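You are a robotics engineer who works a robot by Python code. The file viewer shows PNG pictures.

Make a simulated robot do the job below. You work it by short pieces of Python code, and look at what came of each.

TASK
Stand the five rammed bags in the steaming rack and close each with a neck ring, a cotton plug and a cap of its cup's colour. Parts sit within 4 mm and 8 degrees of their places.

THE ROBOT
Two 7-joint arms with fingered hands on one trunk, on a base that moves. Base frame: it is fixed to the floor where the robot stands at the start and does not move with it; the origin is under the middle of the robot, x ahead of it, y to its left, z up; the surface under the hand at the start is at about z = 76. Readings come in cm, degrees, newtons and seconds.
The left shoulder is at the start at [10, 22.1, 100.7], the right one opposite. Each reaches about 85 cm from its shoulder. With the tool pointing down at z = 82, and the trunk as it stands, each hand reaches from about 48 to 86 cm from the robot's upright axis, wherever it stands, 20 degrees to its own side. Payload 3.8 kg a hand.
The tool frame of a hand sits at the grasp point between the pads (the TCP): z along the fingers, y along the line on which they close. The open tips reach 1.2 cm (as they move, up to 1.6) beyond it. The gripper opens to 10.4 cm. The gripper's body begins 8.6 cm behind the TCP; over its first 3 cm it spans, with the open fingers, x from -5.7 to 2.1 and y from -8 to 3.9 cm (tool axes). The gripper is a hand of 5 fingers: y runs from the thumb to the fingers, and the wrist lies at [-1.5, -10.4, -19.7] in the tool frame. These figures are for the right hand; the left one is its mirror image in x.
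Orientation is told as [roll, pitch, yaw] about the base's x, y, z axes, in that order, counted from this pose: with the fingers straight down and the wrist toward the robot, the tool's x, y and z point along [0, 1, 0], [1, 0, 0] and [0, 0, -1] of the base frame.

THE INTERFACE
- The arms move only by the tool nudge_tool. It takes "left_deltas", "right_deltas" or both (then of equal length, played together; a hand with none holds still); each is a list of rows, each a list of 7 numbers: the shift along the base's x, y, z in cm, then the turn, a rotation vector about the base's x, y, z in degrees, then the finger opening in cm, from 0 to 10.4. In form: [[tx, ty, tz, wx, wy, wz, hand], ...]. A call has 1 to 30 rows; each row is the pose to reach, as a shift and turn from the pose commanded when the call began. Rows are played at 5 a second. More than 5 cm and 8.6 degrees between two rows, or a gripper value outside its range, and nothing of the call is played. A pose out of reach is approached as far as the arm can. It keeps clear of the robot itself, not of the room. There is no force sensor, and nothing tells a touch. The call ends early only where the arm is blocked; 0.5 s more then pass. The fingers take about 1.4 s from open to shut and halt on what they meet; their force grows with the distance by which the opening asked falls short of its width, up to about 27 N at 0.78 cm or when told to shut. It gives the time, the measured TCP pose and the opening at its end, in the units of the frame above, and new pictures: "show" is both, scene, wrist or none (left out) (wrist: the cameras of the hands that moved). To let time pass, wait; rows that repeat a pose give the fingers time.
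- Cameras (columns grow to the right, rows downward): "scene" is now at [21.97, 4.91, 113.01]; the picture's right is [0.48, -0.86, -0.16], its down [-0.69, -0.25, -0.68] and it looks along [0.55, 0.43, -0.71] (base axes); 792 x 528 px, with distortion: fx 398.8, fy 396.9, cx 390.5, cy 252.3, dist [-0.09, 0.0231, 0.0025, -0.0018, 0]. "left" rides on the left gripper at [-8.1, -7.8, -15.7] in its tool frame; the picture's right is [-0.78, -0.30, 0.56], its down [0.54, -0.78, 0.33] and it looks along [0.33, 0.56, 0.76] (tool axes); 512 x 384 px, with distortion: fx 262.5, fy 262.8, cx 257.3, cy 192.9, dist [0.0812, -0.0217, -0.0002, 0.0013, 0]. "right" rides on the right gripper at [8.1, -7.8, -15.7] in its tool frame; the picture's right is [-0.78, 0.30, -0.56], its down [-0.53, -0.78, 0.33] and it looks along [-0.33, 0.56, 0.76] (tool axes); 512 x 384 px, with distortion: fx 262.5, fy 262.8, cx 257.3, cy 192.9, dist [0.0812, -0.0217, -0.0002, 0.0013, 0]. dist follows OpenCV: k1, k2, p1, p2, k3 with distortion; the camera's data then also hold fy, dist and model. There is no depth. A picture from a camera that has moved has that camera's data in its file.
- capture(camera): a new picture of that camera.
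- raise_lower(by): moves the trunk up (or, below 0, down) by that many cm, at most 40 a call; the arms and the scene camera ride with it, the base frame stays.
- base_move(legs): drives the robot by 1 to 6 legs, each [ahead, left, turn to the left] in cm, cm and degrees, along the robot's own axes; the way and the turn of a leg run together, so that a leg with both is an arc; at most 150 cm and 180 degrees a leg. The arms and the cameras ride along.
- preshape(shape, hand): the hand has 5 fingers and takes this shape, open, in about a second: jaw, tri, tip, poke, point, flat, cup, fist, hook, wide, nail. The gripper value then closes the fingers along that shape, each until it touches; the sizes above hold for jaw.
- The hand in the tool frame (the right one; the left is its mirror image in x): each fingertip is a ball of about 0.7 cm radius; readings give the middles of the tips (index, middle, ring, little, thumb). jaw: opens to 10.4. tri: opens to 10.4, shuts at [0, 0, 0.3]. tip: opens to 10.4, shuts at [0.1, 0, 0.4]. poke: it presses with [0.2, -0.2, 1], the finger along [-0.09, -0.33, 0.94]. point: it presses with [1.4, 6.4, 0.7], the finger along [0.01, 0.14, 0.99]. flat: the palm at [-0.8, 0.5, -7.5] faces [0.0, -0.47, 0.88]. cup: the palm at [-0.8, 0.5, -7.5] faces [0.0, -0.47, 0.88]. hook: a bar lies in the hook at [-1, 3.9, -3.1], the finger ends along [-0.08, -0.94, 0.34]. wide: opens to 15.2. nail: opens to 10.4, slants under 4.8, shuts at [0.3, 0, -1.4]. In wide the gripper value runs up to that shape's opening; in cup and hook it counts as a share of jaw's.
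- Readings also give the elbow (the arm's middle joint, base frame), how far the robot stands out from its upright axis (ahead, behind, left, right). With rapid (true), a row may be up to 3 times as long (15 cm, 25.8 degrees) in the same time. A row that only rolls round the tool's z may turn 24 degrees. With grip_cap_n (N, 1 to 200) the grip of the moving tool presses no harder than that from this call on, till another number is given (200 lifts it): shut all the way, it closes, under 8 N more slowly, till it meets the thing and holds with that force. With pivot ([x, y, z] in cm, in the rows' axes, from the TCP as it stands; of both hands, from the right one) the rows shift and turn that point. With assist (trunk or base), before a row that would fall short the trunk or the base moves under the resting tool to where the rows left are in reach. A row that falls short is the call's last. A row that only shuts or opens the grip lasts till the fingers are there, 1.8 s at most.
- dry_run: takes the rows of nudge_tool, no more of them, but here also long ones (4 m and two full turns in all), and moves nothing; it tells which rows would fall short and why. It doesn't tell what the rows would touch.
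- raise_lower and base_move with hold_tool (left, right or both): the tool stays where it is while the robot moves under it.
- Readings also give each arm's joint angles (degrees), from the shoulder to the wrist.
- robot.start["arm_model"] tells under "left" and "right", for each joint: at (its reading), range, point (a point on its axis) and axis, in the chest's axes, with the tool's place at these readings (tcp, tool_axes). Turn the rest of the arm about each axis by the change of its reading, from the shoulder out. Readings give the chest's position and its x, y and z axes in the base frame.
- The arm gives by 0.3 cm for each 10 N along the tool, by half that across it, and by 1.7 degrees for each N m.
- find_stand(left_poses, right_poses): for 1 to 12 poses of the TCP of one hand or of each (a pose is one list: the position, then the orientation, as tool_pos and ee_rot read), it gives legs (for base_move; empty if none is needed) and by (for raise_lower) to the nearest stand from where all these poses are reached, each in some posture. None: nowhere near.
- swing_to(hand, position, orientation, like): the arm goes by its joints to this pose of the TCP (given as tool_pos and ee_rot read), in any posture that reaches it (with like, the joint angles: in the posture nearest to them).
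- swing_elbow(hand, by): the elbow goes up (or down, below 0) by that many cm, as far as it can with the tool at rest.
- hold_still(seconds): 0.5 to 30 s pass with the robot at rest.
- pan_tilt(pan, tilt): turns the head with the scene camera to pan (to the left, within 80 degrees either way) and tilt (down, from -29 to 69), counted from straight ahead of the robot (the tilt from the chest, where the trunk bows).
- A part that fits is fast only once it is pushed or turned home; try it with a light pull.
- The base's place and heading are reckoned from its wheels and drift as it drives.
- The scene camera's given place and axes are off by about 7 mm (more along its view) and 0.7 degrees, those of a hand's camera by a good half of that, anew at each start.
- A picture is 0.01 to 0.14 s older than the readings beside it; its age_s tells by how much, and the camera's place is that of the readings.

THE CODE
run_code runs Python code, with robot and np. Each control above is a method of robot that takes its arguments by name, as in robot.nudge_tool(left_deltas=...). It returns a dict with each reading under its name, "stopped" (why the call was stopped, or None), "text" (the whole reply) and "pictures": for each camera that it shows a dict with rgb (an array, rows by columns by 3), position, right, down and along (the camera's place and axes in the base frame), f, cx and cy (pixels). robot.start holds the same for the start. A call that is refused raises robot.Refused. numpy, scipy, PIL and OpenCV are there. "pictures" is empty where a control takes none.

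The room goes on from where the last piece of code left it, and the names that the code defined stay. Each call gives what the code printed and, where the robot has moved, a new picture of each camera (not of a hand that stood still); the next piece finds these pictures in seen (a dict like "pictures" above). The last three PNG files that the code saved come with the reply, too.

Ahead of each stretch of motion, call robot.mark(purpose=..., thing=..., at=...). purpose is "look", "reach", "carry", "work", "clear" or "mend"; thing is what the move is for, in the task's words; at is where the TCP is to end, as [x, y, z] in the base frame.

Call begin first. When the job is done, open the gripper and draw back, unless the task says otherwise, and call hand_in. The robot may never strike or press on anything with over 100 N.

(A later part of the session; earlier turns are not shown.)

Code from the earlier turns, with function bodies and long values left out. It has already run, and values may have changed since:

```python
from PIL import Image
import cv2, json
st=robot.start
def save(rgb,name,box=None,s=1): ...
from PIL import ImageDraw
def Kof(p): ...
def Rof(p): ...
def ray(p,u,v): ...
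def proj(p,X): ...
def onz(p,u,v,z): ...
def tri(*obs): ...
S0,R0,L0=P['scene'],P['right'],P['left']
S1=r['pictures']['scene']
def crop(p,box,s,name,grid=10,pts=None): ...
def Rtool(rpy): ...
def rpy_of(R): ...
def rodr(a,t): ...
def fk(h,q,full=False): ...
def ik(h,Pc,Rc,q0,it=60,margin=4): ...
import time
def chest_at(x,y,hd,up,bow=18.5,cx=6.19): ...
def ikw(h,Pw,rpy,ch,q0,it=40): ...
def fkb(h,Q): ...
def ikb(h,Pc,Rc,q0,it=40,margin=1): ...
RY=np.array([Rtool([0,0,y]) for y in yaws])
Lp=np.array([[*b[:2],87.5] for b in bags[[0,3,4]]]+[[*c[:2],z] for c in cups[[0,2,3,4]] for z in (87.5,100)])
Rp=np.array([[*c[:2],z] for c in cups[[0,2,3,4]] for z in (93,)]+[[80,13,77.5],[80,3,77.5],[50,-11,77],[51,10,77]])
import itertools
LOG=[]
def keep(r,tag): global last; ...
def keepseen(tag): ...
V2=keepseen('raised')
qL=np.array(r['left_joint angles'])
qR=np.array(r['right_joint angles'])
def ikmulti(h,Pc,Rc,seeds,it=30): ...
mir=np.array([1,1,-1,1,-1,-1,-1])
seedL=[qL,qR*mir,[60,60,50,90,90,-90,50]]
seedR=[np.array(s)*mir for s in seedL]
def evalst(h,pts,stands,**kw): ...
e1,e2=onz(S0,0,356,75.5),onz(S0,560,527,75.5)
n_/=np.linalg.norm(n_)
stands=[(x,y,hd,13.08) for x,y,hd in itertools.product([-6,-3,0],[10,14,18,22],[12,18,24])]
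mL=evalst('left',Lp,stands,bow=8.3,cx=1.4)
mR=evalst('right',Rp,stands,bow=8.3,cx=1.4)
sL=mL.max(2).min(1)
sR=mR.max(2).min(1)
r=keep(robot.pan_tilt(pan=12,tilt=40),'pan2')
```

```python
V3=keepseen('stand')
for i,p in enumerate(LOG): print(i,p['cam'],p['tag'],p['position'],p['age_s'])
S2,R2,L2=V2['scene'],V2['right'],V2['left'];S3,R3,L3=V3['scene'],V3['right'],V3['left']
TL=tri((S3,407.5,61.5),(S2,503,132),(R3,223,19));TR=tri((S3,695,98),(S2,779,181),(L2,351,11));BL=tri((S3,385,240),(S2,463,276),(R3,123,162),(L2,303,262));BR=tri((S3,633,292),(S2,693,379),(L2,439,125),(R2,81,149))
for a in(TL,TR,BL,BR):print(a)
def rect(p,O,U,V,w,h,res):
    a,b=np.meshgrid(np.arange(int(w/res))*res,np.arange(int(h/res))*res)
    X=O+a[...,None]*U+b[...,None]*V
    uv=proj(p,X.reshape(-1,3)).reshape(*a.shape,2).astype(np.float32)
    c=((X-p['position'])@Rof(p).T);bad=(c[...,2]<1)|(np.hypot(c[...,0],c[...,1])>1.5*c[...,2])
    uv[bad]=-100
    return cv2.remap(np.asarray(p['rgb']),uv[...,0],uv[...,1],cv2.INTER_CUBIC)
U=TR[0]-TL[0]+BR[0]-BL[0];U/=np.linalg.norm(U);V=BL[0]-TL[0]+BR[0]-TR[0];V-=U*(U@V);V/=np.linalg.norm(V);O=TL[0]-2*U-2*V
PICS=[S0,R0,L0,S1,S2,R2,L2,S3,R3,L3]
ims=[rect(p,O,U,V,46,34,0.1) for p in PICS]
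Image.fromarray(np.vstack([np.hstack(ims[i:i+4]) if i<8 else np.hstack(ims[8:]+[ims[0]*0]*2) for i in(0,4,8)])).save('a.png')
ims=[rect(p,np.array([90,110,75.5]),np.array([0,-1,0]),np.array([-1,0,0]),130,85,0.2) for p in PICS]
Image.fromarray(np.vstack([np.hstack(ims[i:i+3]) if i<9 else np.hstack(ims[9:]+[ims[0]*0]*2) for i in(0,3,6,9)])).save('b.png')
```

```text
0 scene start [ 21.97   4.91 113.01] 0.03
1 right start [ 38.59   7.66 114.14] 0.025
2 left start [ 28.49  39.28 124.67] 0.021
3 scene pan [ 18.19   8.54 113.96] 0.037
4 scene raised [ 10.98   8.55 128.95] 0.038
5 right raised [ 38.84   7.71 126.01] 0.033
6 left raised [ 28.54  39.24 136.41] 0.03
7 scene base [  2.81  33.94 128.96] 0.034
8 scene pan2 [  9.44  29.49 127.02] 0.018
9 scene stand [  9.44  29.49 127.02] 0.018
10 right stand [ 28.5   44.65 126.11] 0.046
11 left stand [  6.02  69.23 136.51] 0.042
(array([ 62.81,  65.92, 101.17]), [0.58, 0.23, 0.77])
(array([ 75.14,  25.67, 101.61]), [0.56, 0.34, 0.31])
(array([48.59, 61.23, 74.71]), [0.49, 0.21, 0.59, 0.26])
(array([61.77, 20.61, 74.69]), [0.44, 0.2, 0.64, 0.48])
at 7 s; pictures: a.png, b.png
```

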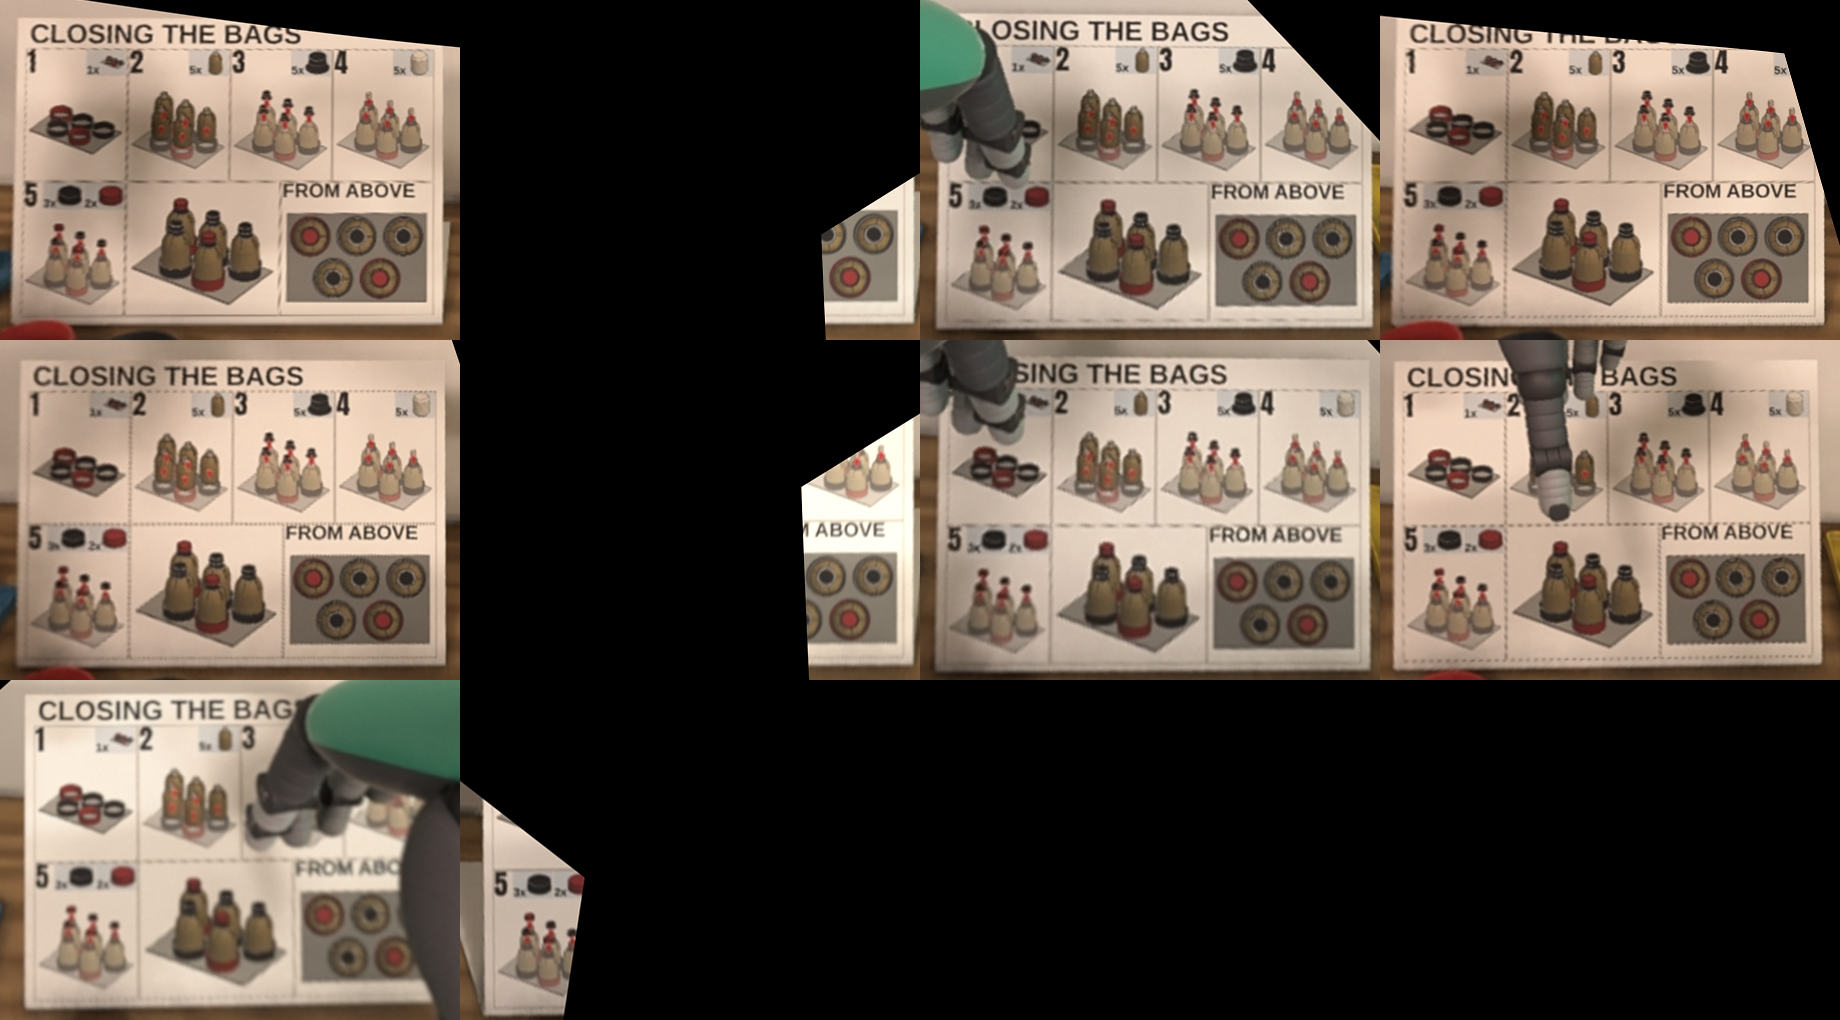

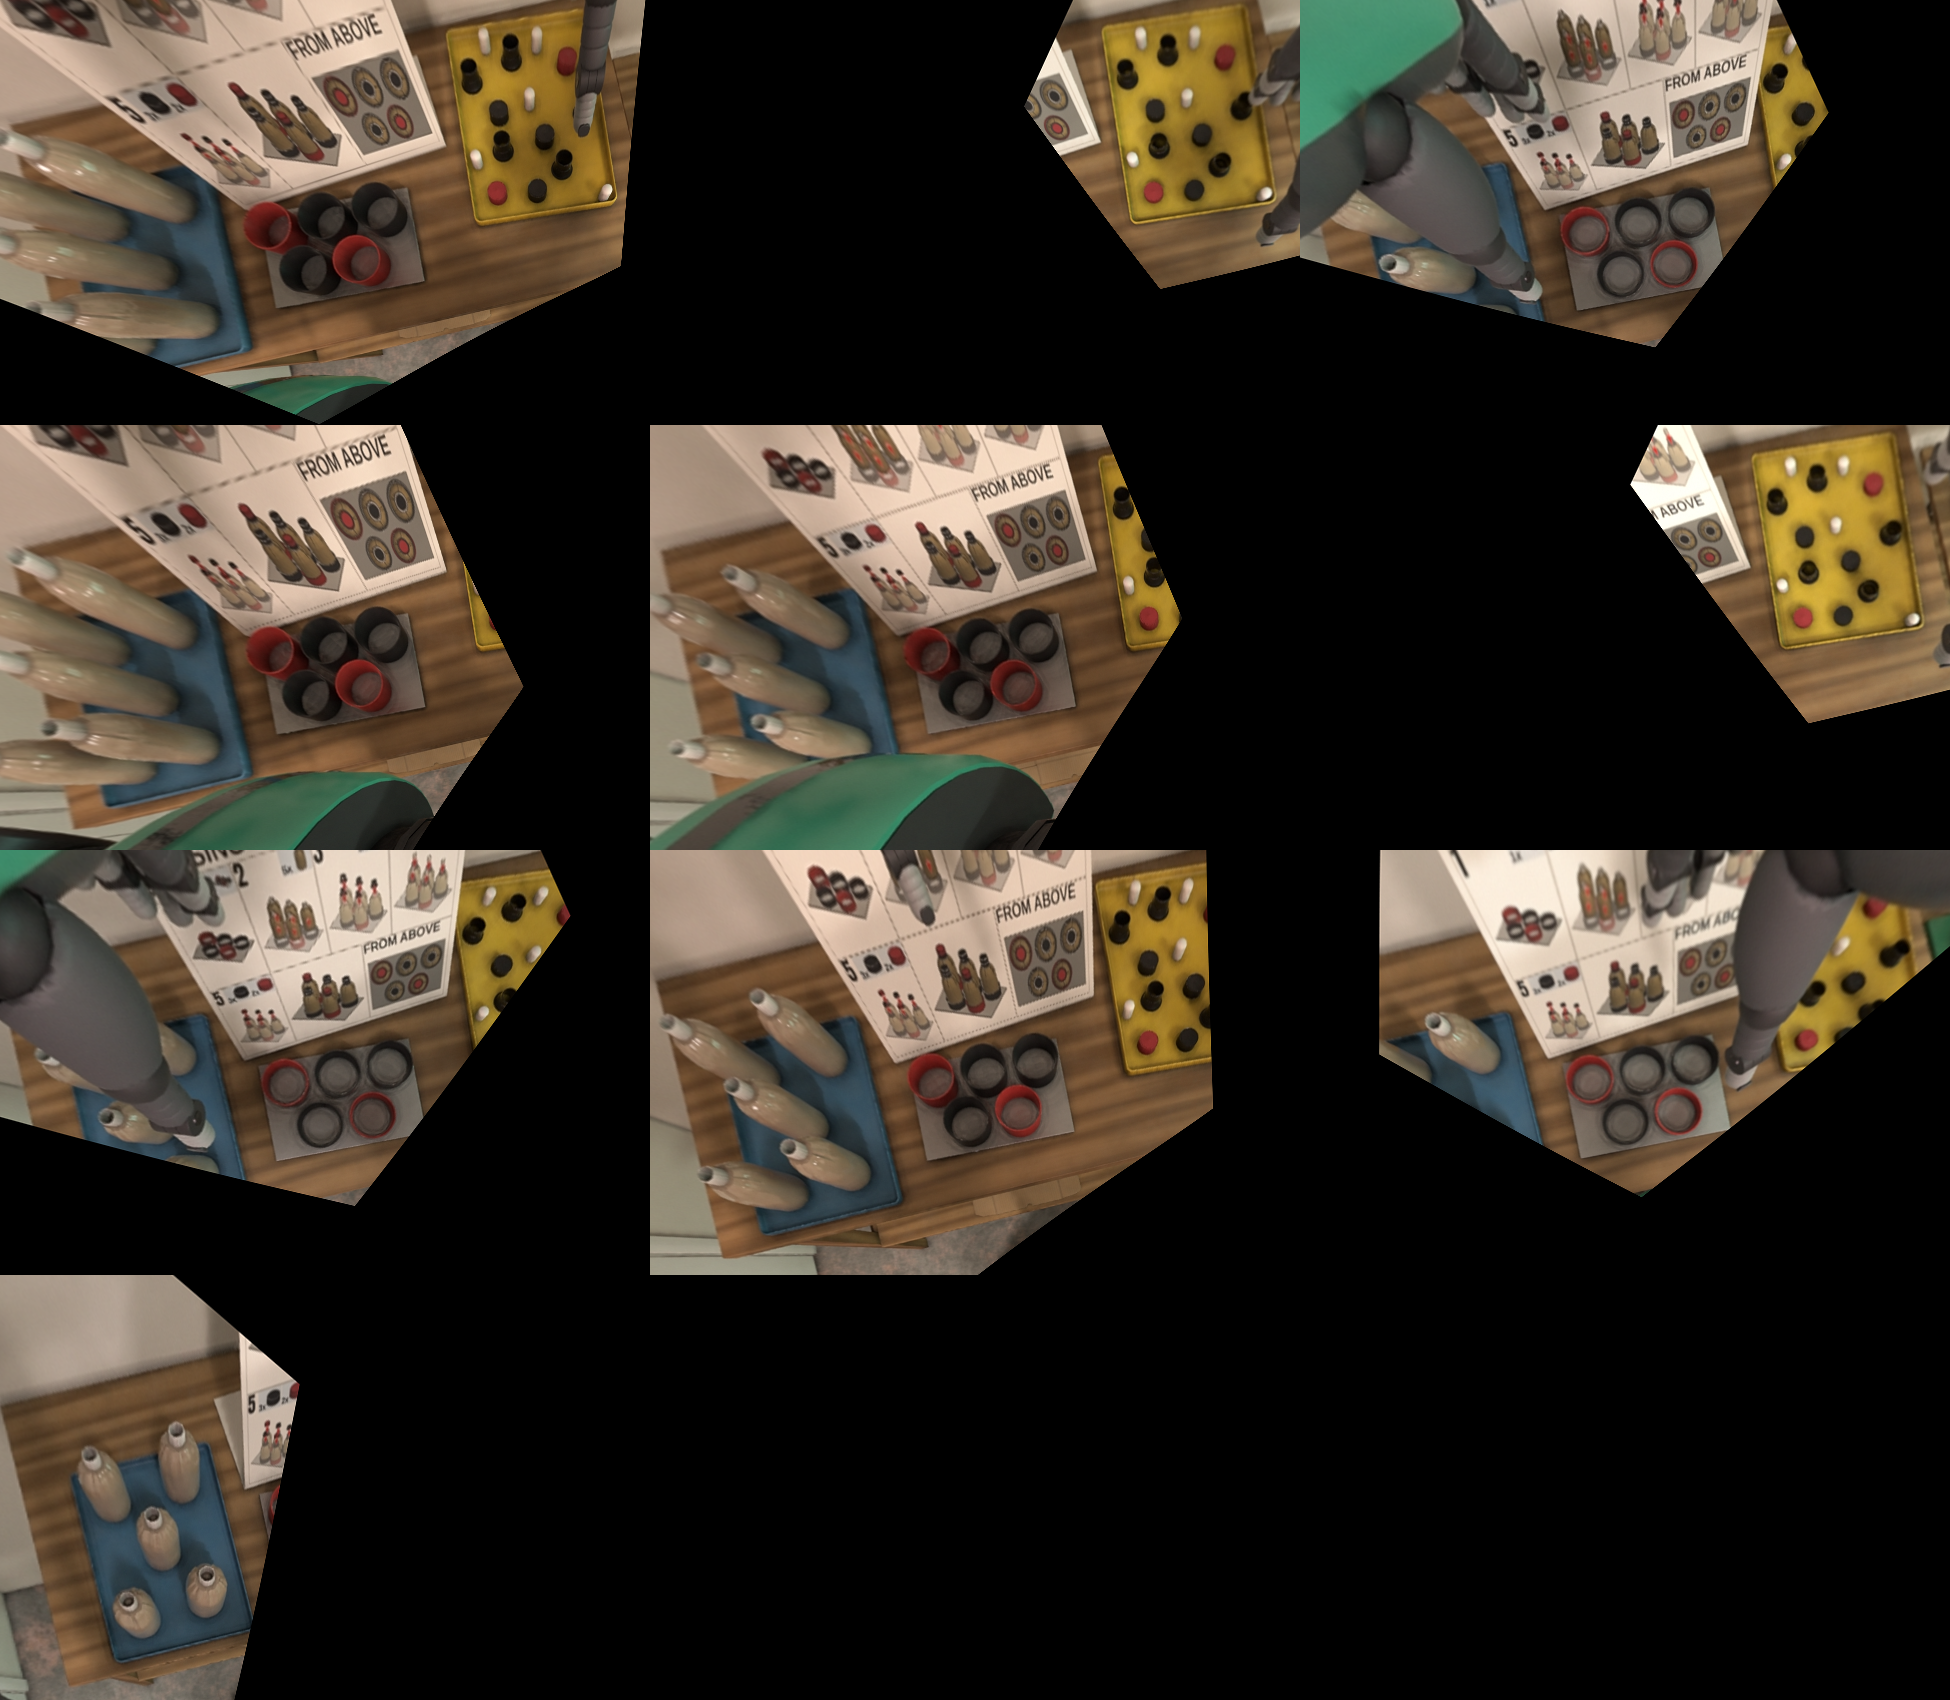

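```python
from scipy.sparse import lil_matrix
SH=dict(O=O.copy(),U=U.copy(),V=V.copy())
def gray(a): return cv2.cvtColor(np.ascontiguousarray(a),cv2.COLOR_RGB2GRAY).astype(np.float32)
REF=gray(rect(S2,O,U,V,46,34,0.1))
def hp(g): return cv2.GaussianBlur(g,(0,0),1.5)-cv2.GaussianBlur(g,(0,0),10)
REFh=hp(REF)
cand=cv2.goodFeaturesToTrack(cv2.GaussianBlur(REF,(0,0),3),80,0.03,28,blockSize=15)[:,0].astype(int)
cand=np.array([c for c in cand if 45<c[0]<425 and 42<c[1]<305]);print(len(cand))
def subpix(m):
    j,i=np.unravel_index(np.argmax(m),m.shape)
    if j in(0,m.shape[0]-1) or i in(0,m.shape[1]-1): return None
    g=np.array([m[j,i+1]-m[j,i-1],m[j+1,i]-m[j-1,i]])/2
    H=np.array([[m[j,i+1]+m[j,i-1]-2*m[j,i],(m[j+1,i+1]+m[j-1,i-1]-m[j+1,i-1]-m[j-1,i+1])/4],[0,m[j+1,i]+m[j-1,i]-2*m[j,i]]]);H[1,0]=H[0,1]
    d=-np.linalg.solve(H,g)
    if np.abs(d).max()>1: return None
    return i+d[0],j+d[1],m[j,i]
def sheetmatch(p,pc=None,w=20,s=14,thr=0.85):
    pc=pc or p
    im=rect(pc,SH['O'],SH['U'],SH['V'],46,34,0.1);g=np.pad(hp(gray(im)),20);ok=np.pad(im.sum(2)>0,20);out=[]
    for k,(x,y) in enumerate(cand):
        T=REFh[y-w:y+w+1,x-w:x+w+1];sl=np.s_[y+20-w-s:y+20+w+s+1,x+20-w-s:x+20+w+s+1]
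        if not ok[y+20-w-4:y+20+w+5,x+20-w-4:x+20+w+5].all(): continue
        q=subpix(cv2.matchTemplate(g[sl],T,cv2.TM_CCOEFF_NORMED))
        if q is None or q[2]<thr: continue
        X=SH['O']+0.1*(x+q[0]-s)*SH['U']+0.1*(y+q[1]-s)*SH['V']
        out.append((k,*proj(pc,X)[0]))
    return np.array(out).reshape(-1,3)
for p,n in zip(PICS,'S0 R0 L0 S1 S2 R2 L2 S3 R3 L3'.split()):
    p['name']=n;p['stand']=1 if n[1]=='3' else 0;p['sm']=sheetmatch(p);print(n,len(p['sm']))
S3b=LOG[7];S3b['name']='S3b';S3b['stand']=1;S3b['sm']=sheetmatch(S3b);print(len(S3b['sm']));PICS.append(S3b)
crop(S3,(120,120,380,370),5,'a.png');crop(L3,(295,65,512,280),6,'b.png');crop(R3,(0,30,260,384),4,'c.png')
```

```text
50
S0 49
R0 0
L0 45
S1 44
S2 50
R2 4
L2 49
S3 44
R3 34
L3 2
0
at 7 s; pictures: a.png, b.png, c.png
```

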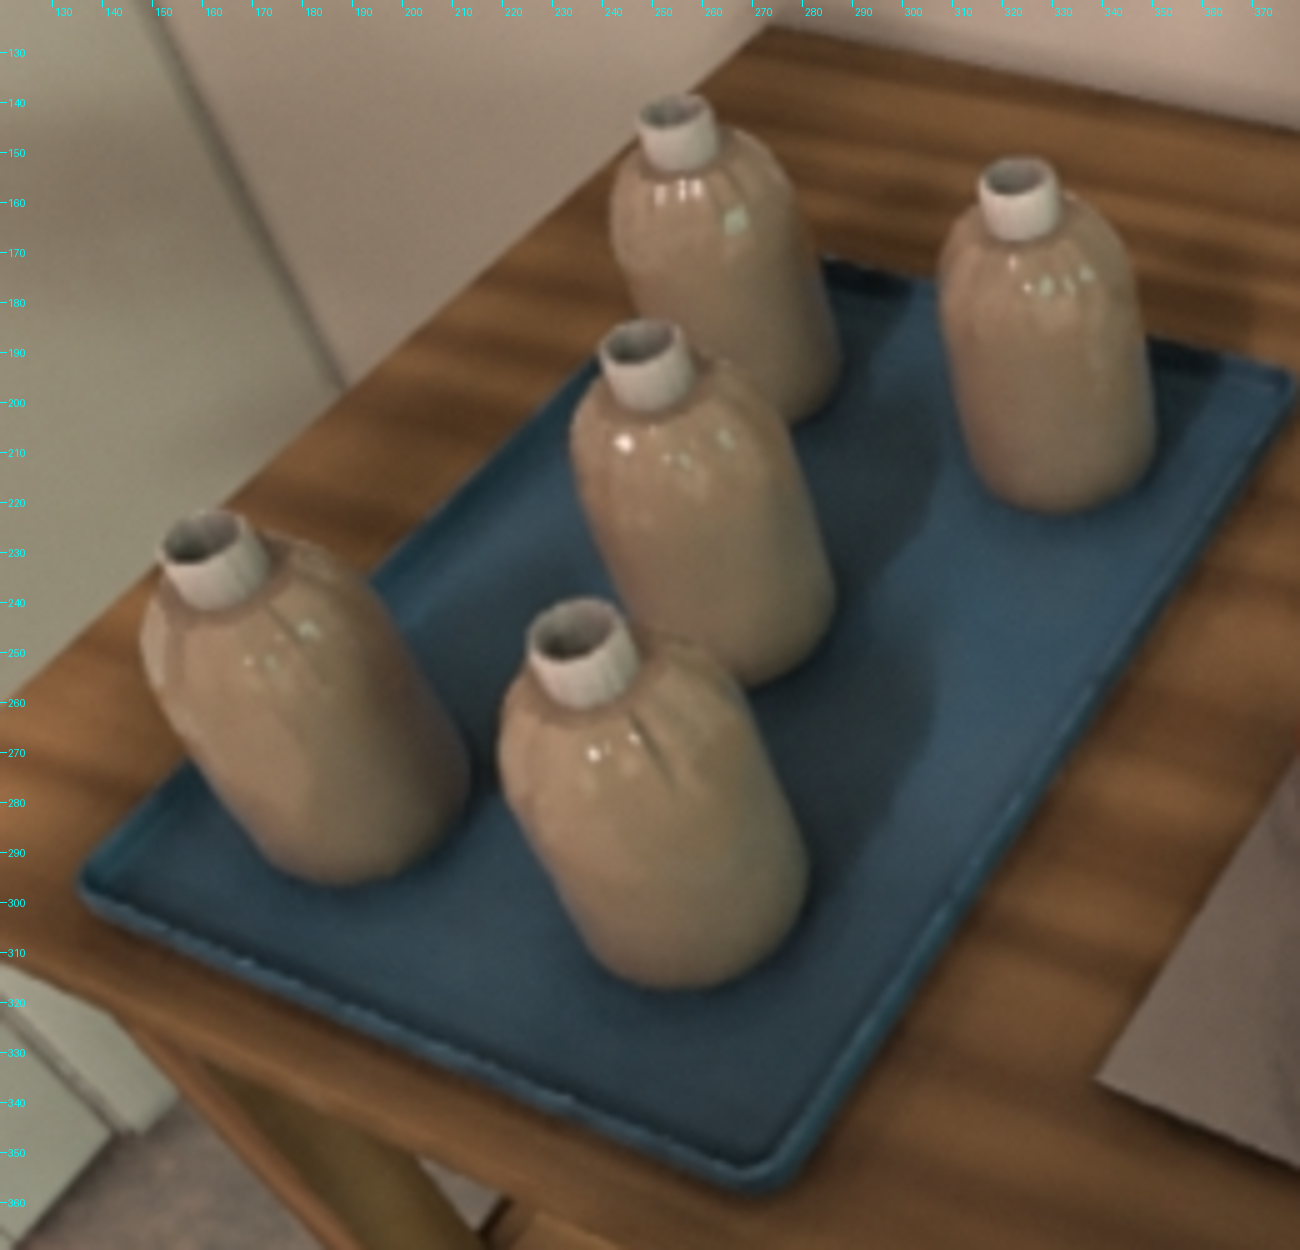

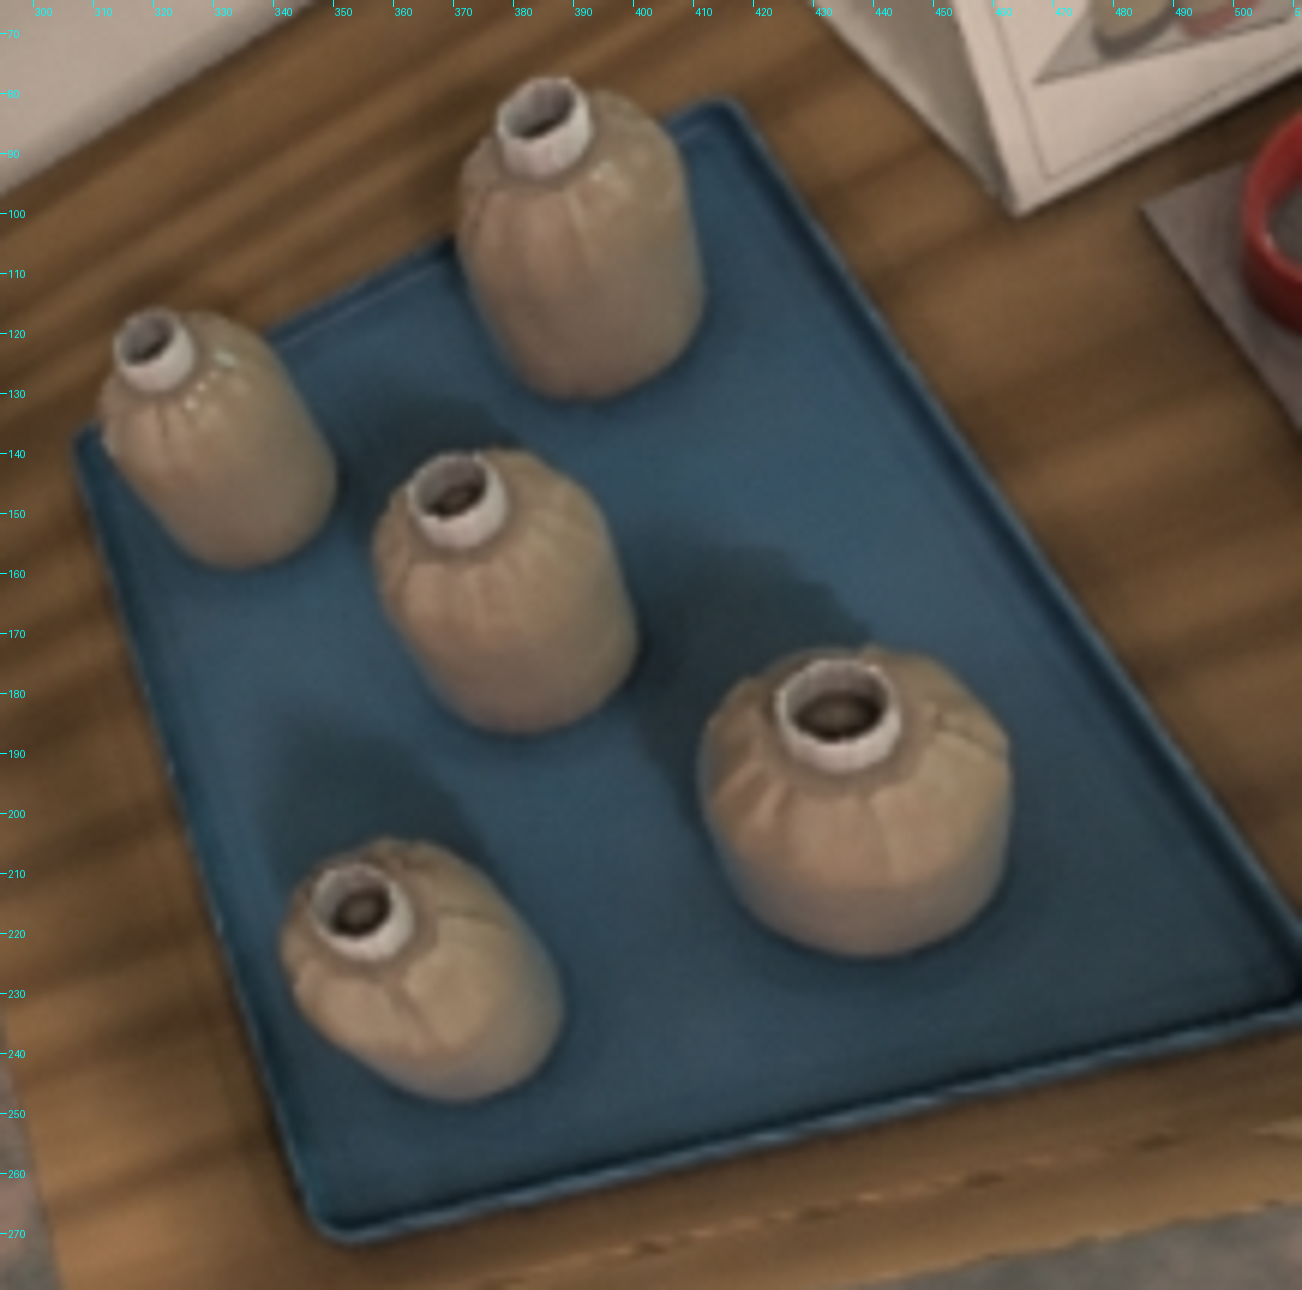

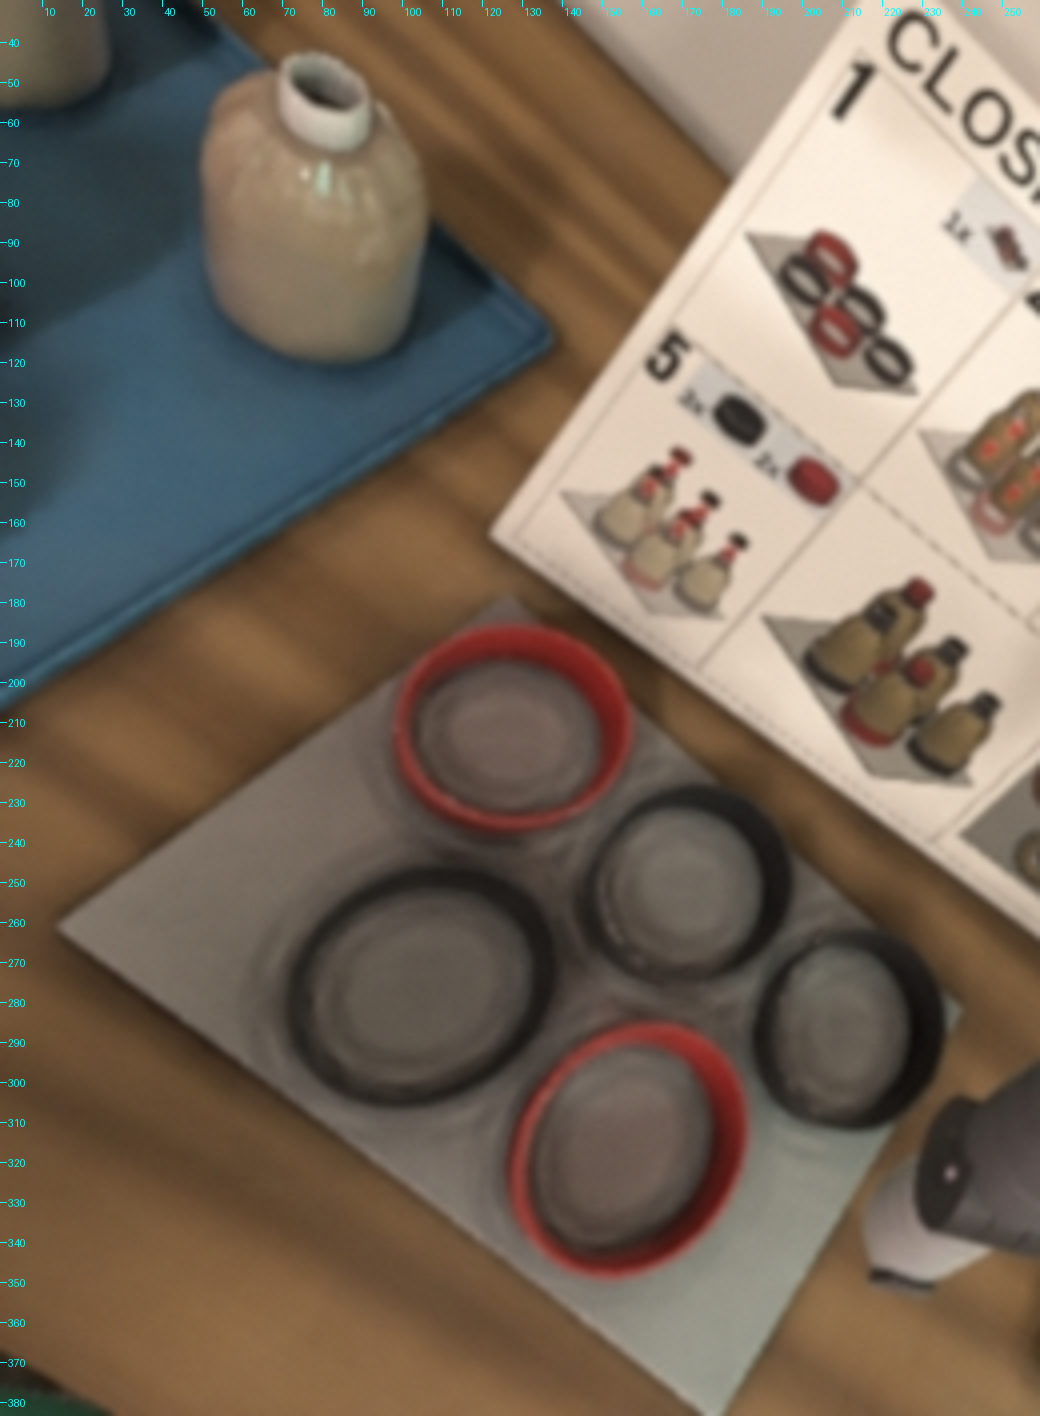

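```python
PAR={};PRI={}
def par(n,v,sig=None,mean=None,force=False):
    if n not in PAR or force: PAR[n]=np.array(v,float).ravel()
    if sig is not None: PRI[n]=(np.array(v if mean is None else mean,float).ravel(),np.broadcast_to(np.array(sig,float),PAR[n].shape).copy())
par('m_scene',np.zeros(6),[.4,.4,.6,.45,.45,.45]);par('m_left',np.zeros(6),[.25,.25,.35,.25,.25,.25]);par('m_right',np.zeros(6),[.25,.25,.35,.25,.25,.25])
par('drift0',np.zeros(3),[.7,.7,.7]);par('drift1',np.zeros(3),1e-4)
def rv(w): 
    t=np.linalg.norm(w)
    return np.eye(3) if t<1e-12 else rodr(w/t,np.radians(t))
def cc(p,X=None):
    X=X or PAR
    if 'R0' not in p: p['R0']=Rof(p)
    R=p['R0'];m=X['m_'+p['cam']];e=X.get('e_'+p.get('name',''),np.zeros(6))
    pos=p['position']+R.T@m[:3]+e[:3];R=rv(m[3:]+e[3:])@R
    d=X['drift%d'%p.get('stand',1)];Rz=rv(np.array([0,0,d[2]]))
    pos=Rz@pos+[d[0],d[1],0];R=R@Rz.T
    return dict(position=pos,right=R[0],down=R[1],along=R[2],f=p['f'],fy=p['fy'],cx=p['cx'],cy=p['cy'],dist=p['dist'],rgb=p['rgb'],Rm=R)
_Rof=Rof
def Rof(p): return p['Rm'] if 'Rm' in p else _Rof(p)
def camdeps(p):
    par('e_'+p['name'],np.zeros(6),[.04]*3+[.08]*3)
    return ['m_'+p['cam'],'e_'+p['name'],'drift%d'%p['stand']]
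BL_={}
def solve(blocks,free=None,it=8,verbose=False,c=2.0):
    names=[]
    for deps,f in blocks:
        for n in deps:
            if n not in names and (free is None or n in free): names.append(n)
    off={};k=0
    for n in names: off[n]=k;k+=len(PAR[n])
    for _ in range(it):
        H=np.eye(k)*1e-6;g=np.zeros(k);tot=[]
        for deps,f in blocks:
            ds=[n for n in deps if n in off]
            if not ds: continue
            r0=f(PAR);cols=[];J=[]
            for n in ds:
                for j in range(len(PAR[n])):
                    old=PAR[n][j];PAR[n][j]=old+1e-4;J.append((f(PAR)-r0)/1e-4);PAR[n][j]=old;cols.append(off[n]+j)
            J=np.array(J).T;w=1/(1+(r0/c)**2)
            H[np.ix_(cols,cols)]+=J.T@(w[:,None]*J);g[cols]+=J.T@(w*r0);tot.append(r0)
        for n in names:
            if n in PRI:
                m,s=PRI[n];i=np.arange(off[n],off[n]+len(m));H[i,i]+=1/s**2;g[i]+=(PAR[n]-m)/s**2
        d=-np.linalg.solve(H,g)
        for n in names: PAR[n]=PAR[n]+d[off[n]:off[n]+len(PAR[n])]
        if np.abs(d).max()<2e-3: break
    tot=np.concatenate(tot);C=np.sqrt(np.diag(np.linalg.inv(H)))
    if verbose: print('n',len(tot),'median|r|',np.median(np.abs(tot)),'step',np.abs(d).max())
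    return {n:C[off[n]:off[n]+len(PAR[n])] for n in names}
par('sheet',np.zeros(9),[3,3,3,3,3,3,3,3,3])
SH0={k:v.copy() for k,v in SH.items()}
N0=np.cross(SH0['U'],SH0['V'])
par('sab',np.zeros(2*len(cand)),0.03)
def sheetX(X,idx):
    s=X['sheet'];R=rv(s[3:6]);ab=cand[idx]*0.1-[23,17]
    a=ab[:,0]*(1+s[6]/100)+ab[:,1]*s[8]/100;b=ab[:,1]*(1+s[7]/100)
    a=a+X['sp'][0]*ab[:,0]**2/1e4+X['sp'][1]*ab[:,0]*ab[:,1]/1e4;b=b+X['sp'][0]*ab[:,0]*ab[:,1]/1e4+X['sp'][1]*ab[:,1]**2/1e4
    return SH0['O']+23*SH0['U']+17*SH0['V']+s[:3]+a[:,None]*(R@SH0['U'])+b[:,None]*(R@SH0['V'])
par('sp',[0,0],10)
def add_sheet(p):
    if len(p['sm'])==0: return
    idx=p['sm'][:,0].astype(int);uv=p['sm'][:,1:]
    BL_[('sheet',p['name'])]=(camdeps(p)+['sheet','sp'],lambda X:((proj(cc(p,X),sheetX(X,idx))-uv)/0.3).ravel())
def add_pt(n,obs,sig=0.5):
    if n not in PAR: par(n,tri(*[(cc(p),u,v) for p,u,v in obs])[0])
    for p,u,v in obs:
        BL_[(n,p['name'])]=(camdeps(p)+[n],lambda X,p=p,u=u,v=v:(proj(cc(p,X),X[n])[0]-[u,v])/sig)
for p in PICS: add_sheet(p)
add_pt('nA',[(S3,234.9,245.3),(L3,433.7,181.3),(S1,296.3,168.2)])
add_pt('nB',[(S3,160.1,227.1),(L3,353.3,214.8),(S1,257.8,157.8)])
add_pt('nC',[(S3,247.7,188.5),(L3,370,145.7),(S1,329.2,130.5),(L0,182.1,363.5)])
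add_pt('nD',[(S3,322.7,155.3),(L3,384.5,82.5),(S1,401.2,103.8),(R3,80.8,50.5)])
add_pt('nE',[(S3,254.5,142.1),(L3,319.2,120.8),(S1,353.5,100)])
add_pt('rkNL',[(S3,338.5,335.1),(R3,13.3,261.3),(L0,357.5,352.8),(S0,137.8,315.5),(S1,375,261)],0.7)
add_pt('rkFL',[(R3,127.3,178),(L3,484.7,99),(L0,292.2,252.8)],0.7)
add_pt('rkFR',[(R3,240,282.3),(L0,423.5,145.8),(S0,391.5,241.8),(S1,639,264)],0.7)
add_pt('rkNR',[(S0,335.5,366.9),(S1,547.5,373)],0.7)
t=time.time();sd=solve(list(BL_.values()),verbose=True);print(time.time()-t)
for n in sd: print(n,PAR[n],sd[n])
```

```text
n 704 median|r| 0.1193914678247173 step 0.0013349493675756331
1.1082229614257812
m_scene [ 0.49 -0.33 -0.63 -0.15  0.11 -0.04] [0.09 0.17 0.15 0.11 0.13 0.12]
e_S0 [ 0.   -0.01 -0.    0.02 -0.03  0.01] [0.04 0.04 0.04 0.06 0.06 0.06]
drift0 [0.17 0.05 0.65] [0.11 0.14 0.1 ]
sheet [-0.94 -0.25  1.42  0.02  1.44  1.1  -2.   -1.98  0.65] [0.22 0.17 0.23 0.11 0.14 0.17 0.32 0.33 0.06]
sp [ 1.1 -3.4] [0.33 0.42]
m_left [ 0.03 -0.08  0.28 -0.51 -0.36  0.31] [0.17 0.15 0.18 0.15 0.13 0.12]
e_L0 [-0.    0.01 -0.   -0.01  0.01 -0.05] [0.04 0.04 0.04 0.06 0.06 0.06]
e_S1 [ 0.    0.01  0.01 -0.02  0.03  0.02] [0.04 0.04 0.04 0.05 0.06 0.06]
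e_S2 [-0.01 -0.    0.01 -0.01  0.02 -0.  ] [0.04 0.04 0.04 0.05 0.06 0.05]
m_right [-0.36 -0.19 -0.1  -0.01  0.18  0.05] [0.16 0.17 0.17 0.17 0.15 0.14]
e_R2 [-0.   -0.   -0.    0.02 -0.   -0.  ] [0.04 0.04 0.04 0.07 0.07 0.07]
e_L2 [ 0.01 -0.   -0.01  0.02 -0.    0.04] [0.04 0.04 0.04 0.06 0.06 0.06]
e_S3 [ 0.   -0.01 -0.01  0.01 -0.01 -0.03] [0.04 0.04 0.04 0.06 0.06 0.06]
drift1 [-0. -0. -0.] [0. 0. 0.]
e_R3 [-0.01  0.01  0.   -0.02  0.02  0.01] [0.04 0.04 0.04 0.07 0.07 0.07]
e_L3 [ 0.   -0.01  0.02 -0.07 -0.05  0.04] [0.04 0.04 0.04 0.07 0.07 0.07]
nA [25.51 68.48 89.41] [0.17 0.16 0.25]
nB [21.44 80.79 89.44] [0.19 0.2  0.26]
nC [34.62 76.83 89.46] [0.2  0.19 0.26]
nD [47.87 73.13 89.42] [0.23 0.2  0.26]
nE [44.03 86.45 89.44] [0.26 0.25 0.28]
rkNL [28.11 54.11 76.6 ] [0.17 0.16 0.27]
rkFL [46.6  57.79 76.44] [0.26 0.18 0.37]
rkFR [52.25 28.52 76.55] [0.22 0.18 0.28]
rkNR [33.9  24.92 76.52] [0.33 0.42 0.81]
at 7 s; pictures: none, as the robot has not moved
```

```python
from scipy.ndimage import map_coordinates, gaussian_filter1d
PH=np.linspace(0,2*np.pi,72,endpoint=False);CS=np.stack([np.cos(PH),np.sin(PH),0*PH],1)
def circs(c,prof,tilt=None):
    Pp=np.concatenate([r*CS+[0,0,z] for z,r in prof])
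    if tilt is not None: Pp=Pp@rv(np.array([tilt[0],tilt[1],0])).T
    return Pp+np.array(c)
def hull_samples(uv,step=2.0):
    h=cv2.convexHull(uv.astype(np.float32))[:,0].astype(float);h=np.vstack([h,h[:1]])
    d=np.diff(h,axis=0);L=np.linalg.norm(d,axis=1);s=np.r_[0,np.cumsum(L)];t=np.arange(0,s[-1],max(step,s[-1]/90))
    i=np.minimum(np.searchsorted(s,t,'right')-1,len(L)-1);pt=h[i]+d[i]*((t-s[i])/L[i])[:,None];n=np.c_[d[i,1],-d[i,0]]/L[i,None]
    n*=np.sign(((pt-h.mean(0))*n).sum(1))[:,None];return pt,n
def find_edges(p,pt,n,rng=3,thr=5,sign=None):
    img=np.asarray(p['rgb'],float);H,W=img.shape[:2]
    s=np.arange(-rng-1.5,rng+1.51,0.25);tg=np.c_[-n[:,1],n[:,0]]
    prof=0
    for o in(-.7,0,.7):
        q=pt[:,None]+s[None,:,None]*n[:,None]+o*tg[:,None]
        prof=prof+np.stack([map_coordinates(img[...,c],[q[...,1],q[...,0]],order=1,mode='nearest') for c in range(3)],-1)/3
    g3=gaussian_filter1d(prof,2.4,axis=1,order=1)*4
    g=np.linalg.norm(g3,axis=2) if sign is None else np.maximum(g3@np.array(sign,float),0)
    gw=g*np.exp(-0.5*(s/(rng*1.0))**2);gw[:,np.abs(s)>rng]=0
    loc=np.zeros_like(g,bool);loc[:,1:-1]=(g[:,1:-1]>=g[:,:-2])&(g[:,1:-1]>g[:,2:]);gw[~loc]=0
    k=np.clip(gw.argmax(1),1,len(s)-2);a=np.arange(len(k))
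    d=0.5*(g[a,k-1]-g[a,k+1])/(g[a,k-1]-2*g[a,k]+g[a,k+1]-1e-9)
    e=pt+(s[k]+0.25*np.clip(d,-1,1))[:,None]*n
    ok=(gw[a,k]>0)&(g[a,k]>thr)&(pt[:,0]>3)&(pt[:,0]<W-4)&(pt[:,1]>3)&(pt[:,1]<H-4)
    return e,ok
EDG={}
def add_sil(key,p,deps,pts,rng=3,thr=5,sig=0.6,mask=None,sign=None):
    pc=cc(p);X3=pts(PAR);c=(X3-pc['position'])@pc['Rm'].T
    BL_.pop((key,p['name']),None);EDG.pop((key,p['name']),None)
    if (c[:,2]<3).any() or (np.hypot(c[:,0],c[:,1])/c[:,2]).max()>1.6: return
    pt,n=hull_samples(proj(pc,X3));e,ok=find_edges(p,pt,n,rng,thr,sign)
    if mask is not None: ok&=mask(pt,n)
    if ok.sum()<4: return
    e=e[ok];n=n[ok];ne=(n*e).sum(1);EDG[(key,p['name'])]=(e,pts)
    BL_[(key,p['name'])]=(camdeps(p)+deps,lambda X:((proj(cc(p,X),pts(X))@n.T).max(0)-ne)/sig)
def show(p,box,s,name,extra=None,edges=True):
    im=crop(p,box,s,None);d=ImageDraw.Draw(im);pc=cc(p);f=lambda q:((q[0]-box[0]+.5)*s,(q[1]-box[1]+.5)*s)
    for (k,nm),(e,pts) in EDG.items():
        if nm!=p['name']: continue
        h=cv2.convexHull(proj(pc,pts(PAR)).astype(np.float32))[:,0];d.line([f(q) for q in np.vstack([h,h[:1]])],fill=(0,255,0))
        if edges:
            for q in e: x,y=f(q);d.ellipse([x-1,y-1,x+1,y+1],fill=(255,0,255))
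    for X3 in extra or []:
        uv=proj(pc,X3)
        for q in uv: x,y=f(q);d.ellipse([x-.7,y-.7,x+.7,y+.7],fill=(0,255,255))
    if name: im.save(name)
    return im
# cups
par('cupS',[76.5,79.5,4.45],[.5,1,1])
for i,a in enumerate([(408,268),(469,287),(534,310),(415,324),(483,349)]): par('cup%d'%i,onz(cc(S3),*a,79.5)[:2],force=True)
cupP=lambda i:(lambda X:circs([*X['cup%d'%i],0],[(X['cupS'][0],X['cupS'][2]),(X['cupS'][1],X['cupS'][2])]))
for rng in(4,2.5,1.5):
    for p in(S0,S1,S2,S3,L0,L2,R3):
        for i in range(5): add_sil('cup%d'%i,p,['cup%d'%i,'cupS'],cupP(i),rng,thr=7)
    sd=solve(list(BL_.values()),verbose=True,it=3)
for n in sd:
    if n[:2]!='e_': print(n,PAR[n],sd[n])
show(S3,(330,230,590,420),5,'a.png');show(R3,(40,170,260,370),5,'b.png');show(L0,(280,140,500,330),5,'c.png')
```

```text
n 3582 median|r| 0.6790130827082901 step 0.07495571266619915
n 3629 median|r| 0.5242629464046663 step 0.05081645443426288
n 3537 median|r| 0.4742984117693657 step 0.019138057450078832
m_scene [ 0.47 -0.34 -0.58 -0.17  0.13  0.01] [0.08 0.14 0.13 0.07 0.11 0.1 ]
drift0 [0.23 0.05 0.71] [0.09 0.1  0.08]
sheet [-0.98 -0.16  1.47  0.05  1.43  1.23 -2.16 -2.13  0.68] [0.19 0.16 0.18 0.06 0.1  0.15 0.25 0.25 0.06]
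sp [ 1.25 -3.43] [0.28 0.4 ]
m_left [ 0.06  0.02  0.36 -0.59 -0.34  0.37] [0.15 0.13 0.15 0.11 0.1  0.11]
m_right [-0.35 -0.42 -0.08  0.15  0.26  0.16] [0.14 0.15 0.14 0.14 0.12 0.12]
drift1 [-0. -0. -0.] [0. 0. 0.]
nA [25.48 68.51 89.44] [0.16 0.15 0.2 ]
nB [21.39 80.79 89.48] [0.17 0.19 0.21]
nC [34.58 76.84 89.49] [0.18 0.18 0.2 ]
nD [47.82 73.15 89.47] [0.21 0.18 0.2 ]
nE [43.94 86.44 89.51] [0.23 0.23 0.21]
rkNL [28.11 54.16 76.63] [0.15 0.14 0.22]
rkFL [46.58 57.84 76.49] [0.23 0.16 0.32]
rkFR [52.24 28.62 76.63] [0.19 0.16 0.23]
rkNR [34.02 25.1  76.36] [0.3  0.38 0.76]
cup0 [42.77 52.11] [0.16 0.14]
cupS [76.73 79.66  4.2 ] [0.19 0.18 0.01]
cup1 [44.56 42.36] [0.16 0.13]
cup2 [46.56 32.59] [0.16 0.13]
cup3 [34.86 45.5 ] [0.14 0.12]
cup4 [36.86 35.8 ] [0.14 0.12]
at 7 s; pictures: a.png, b.png, c.png
```

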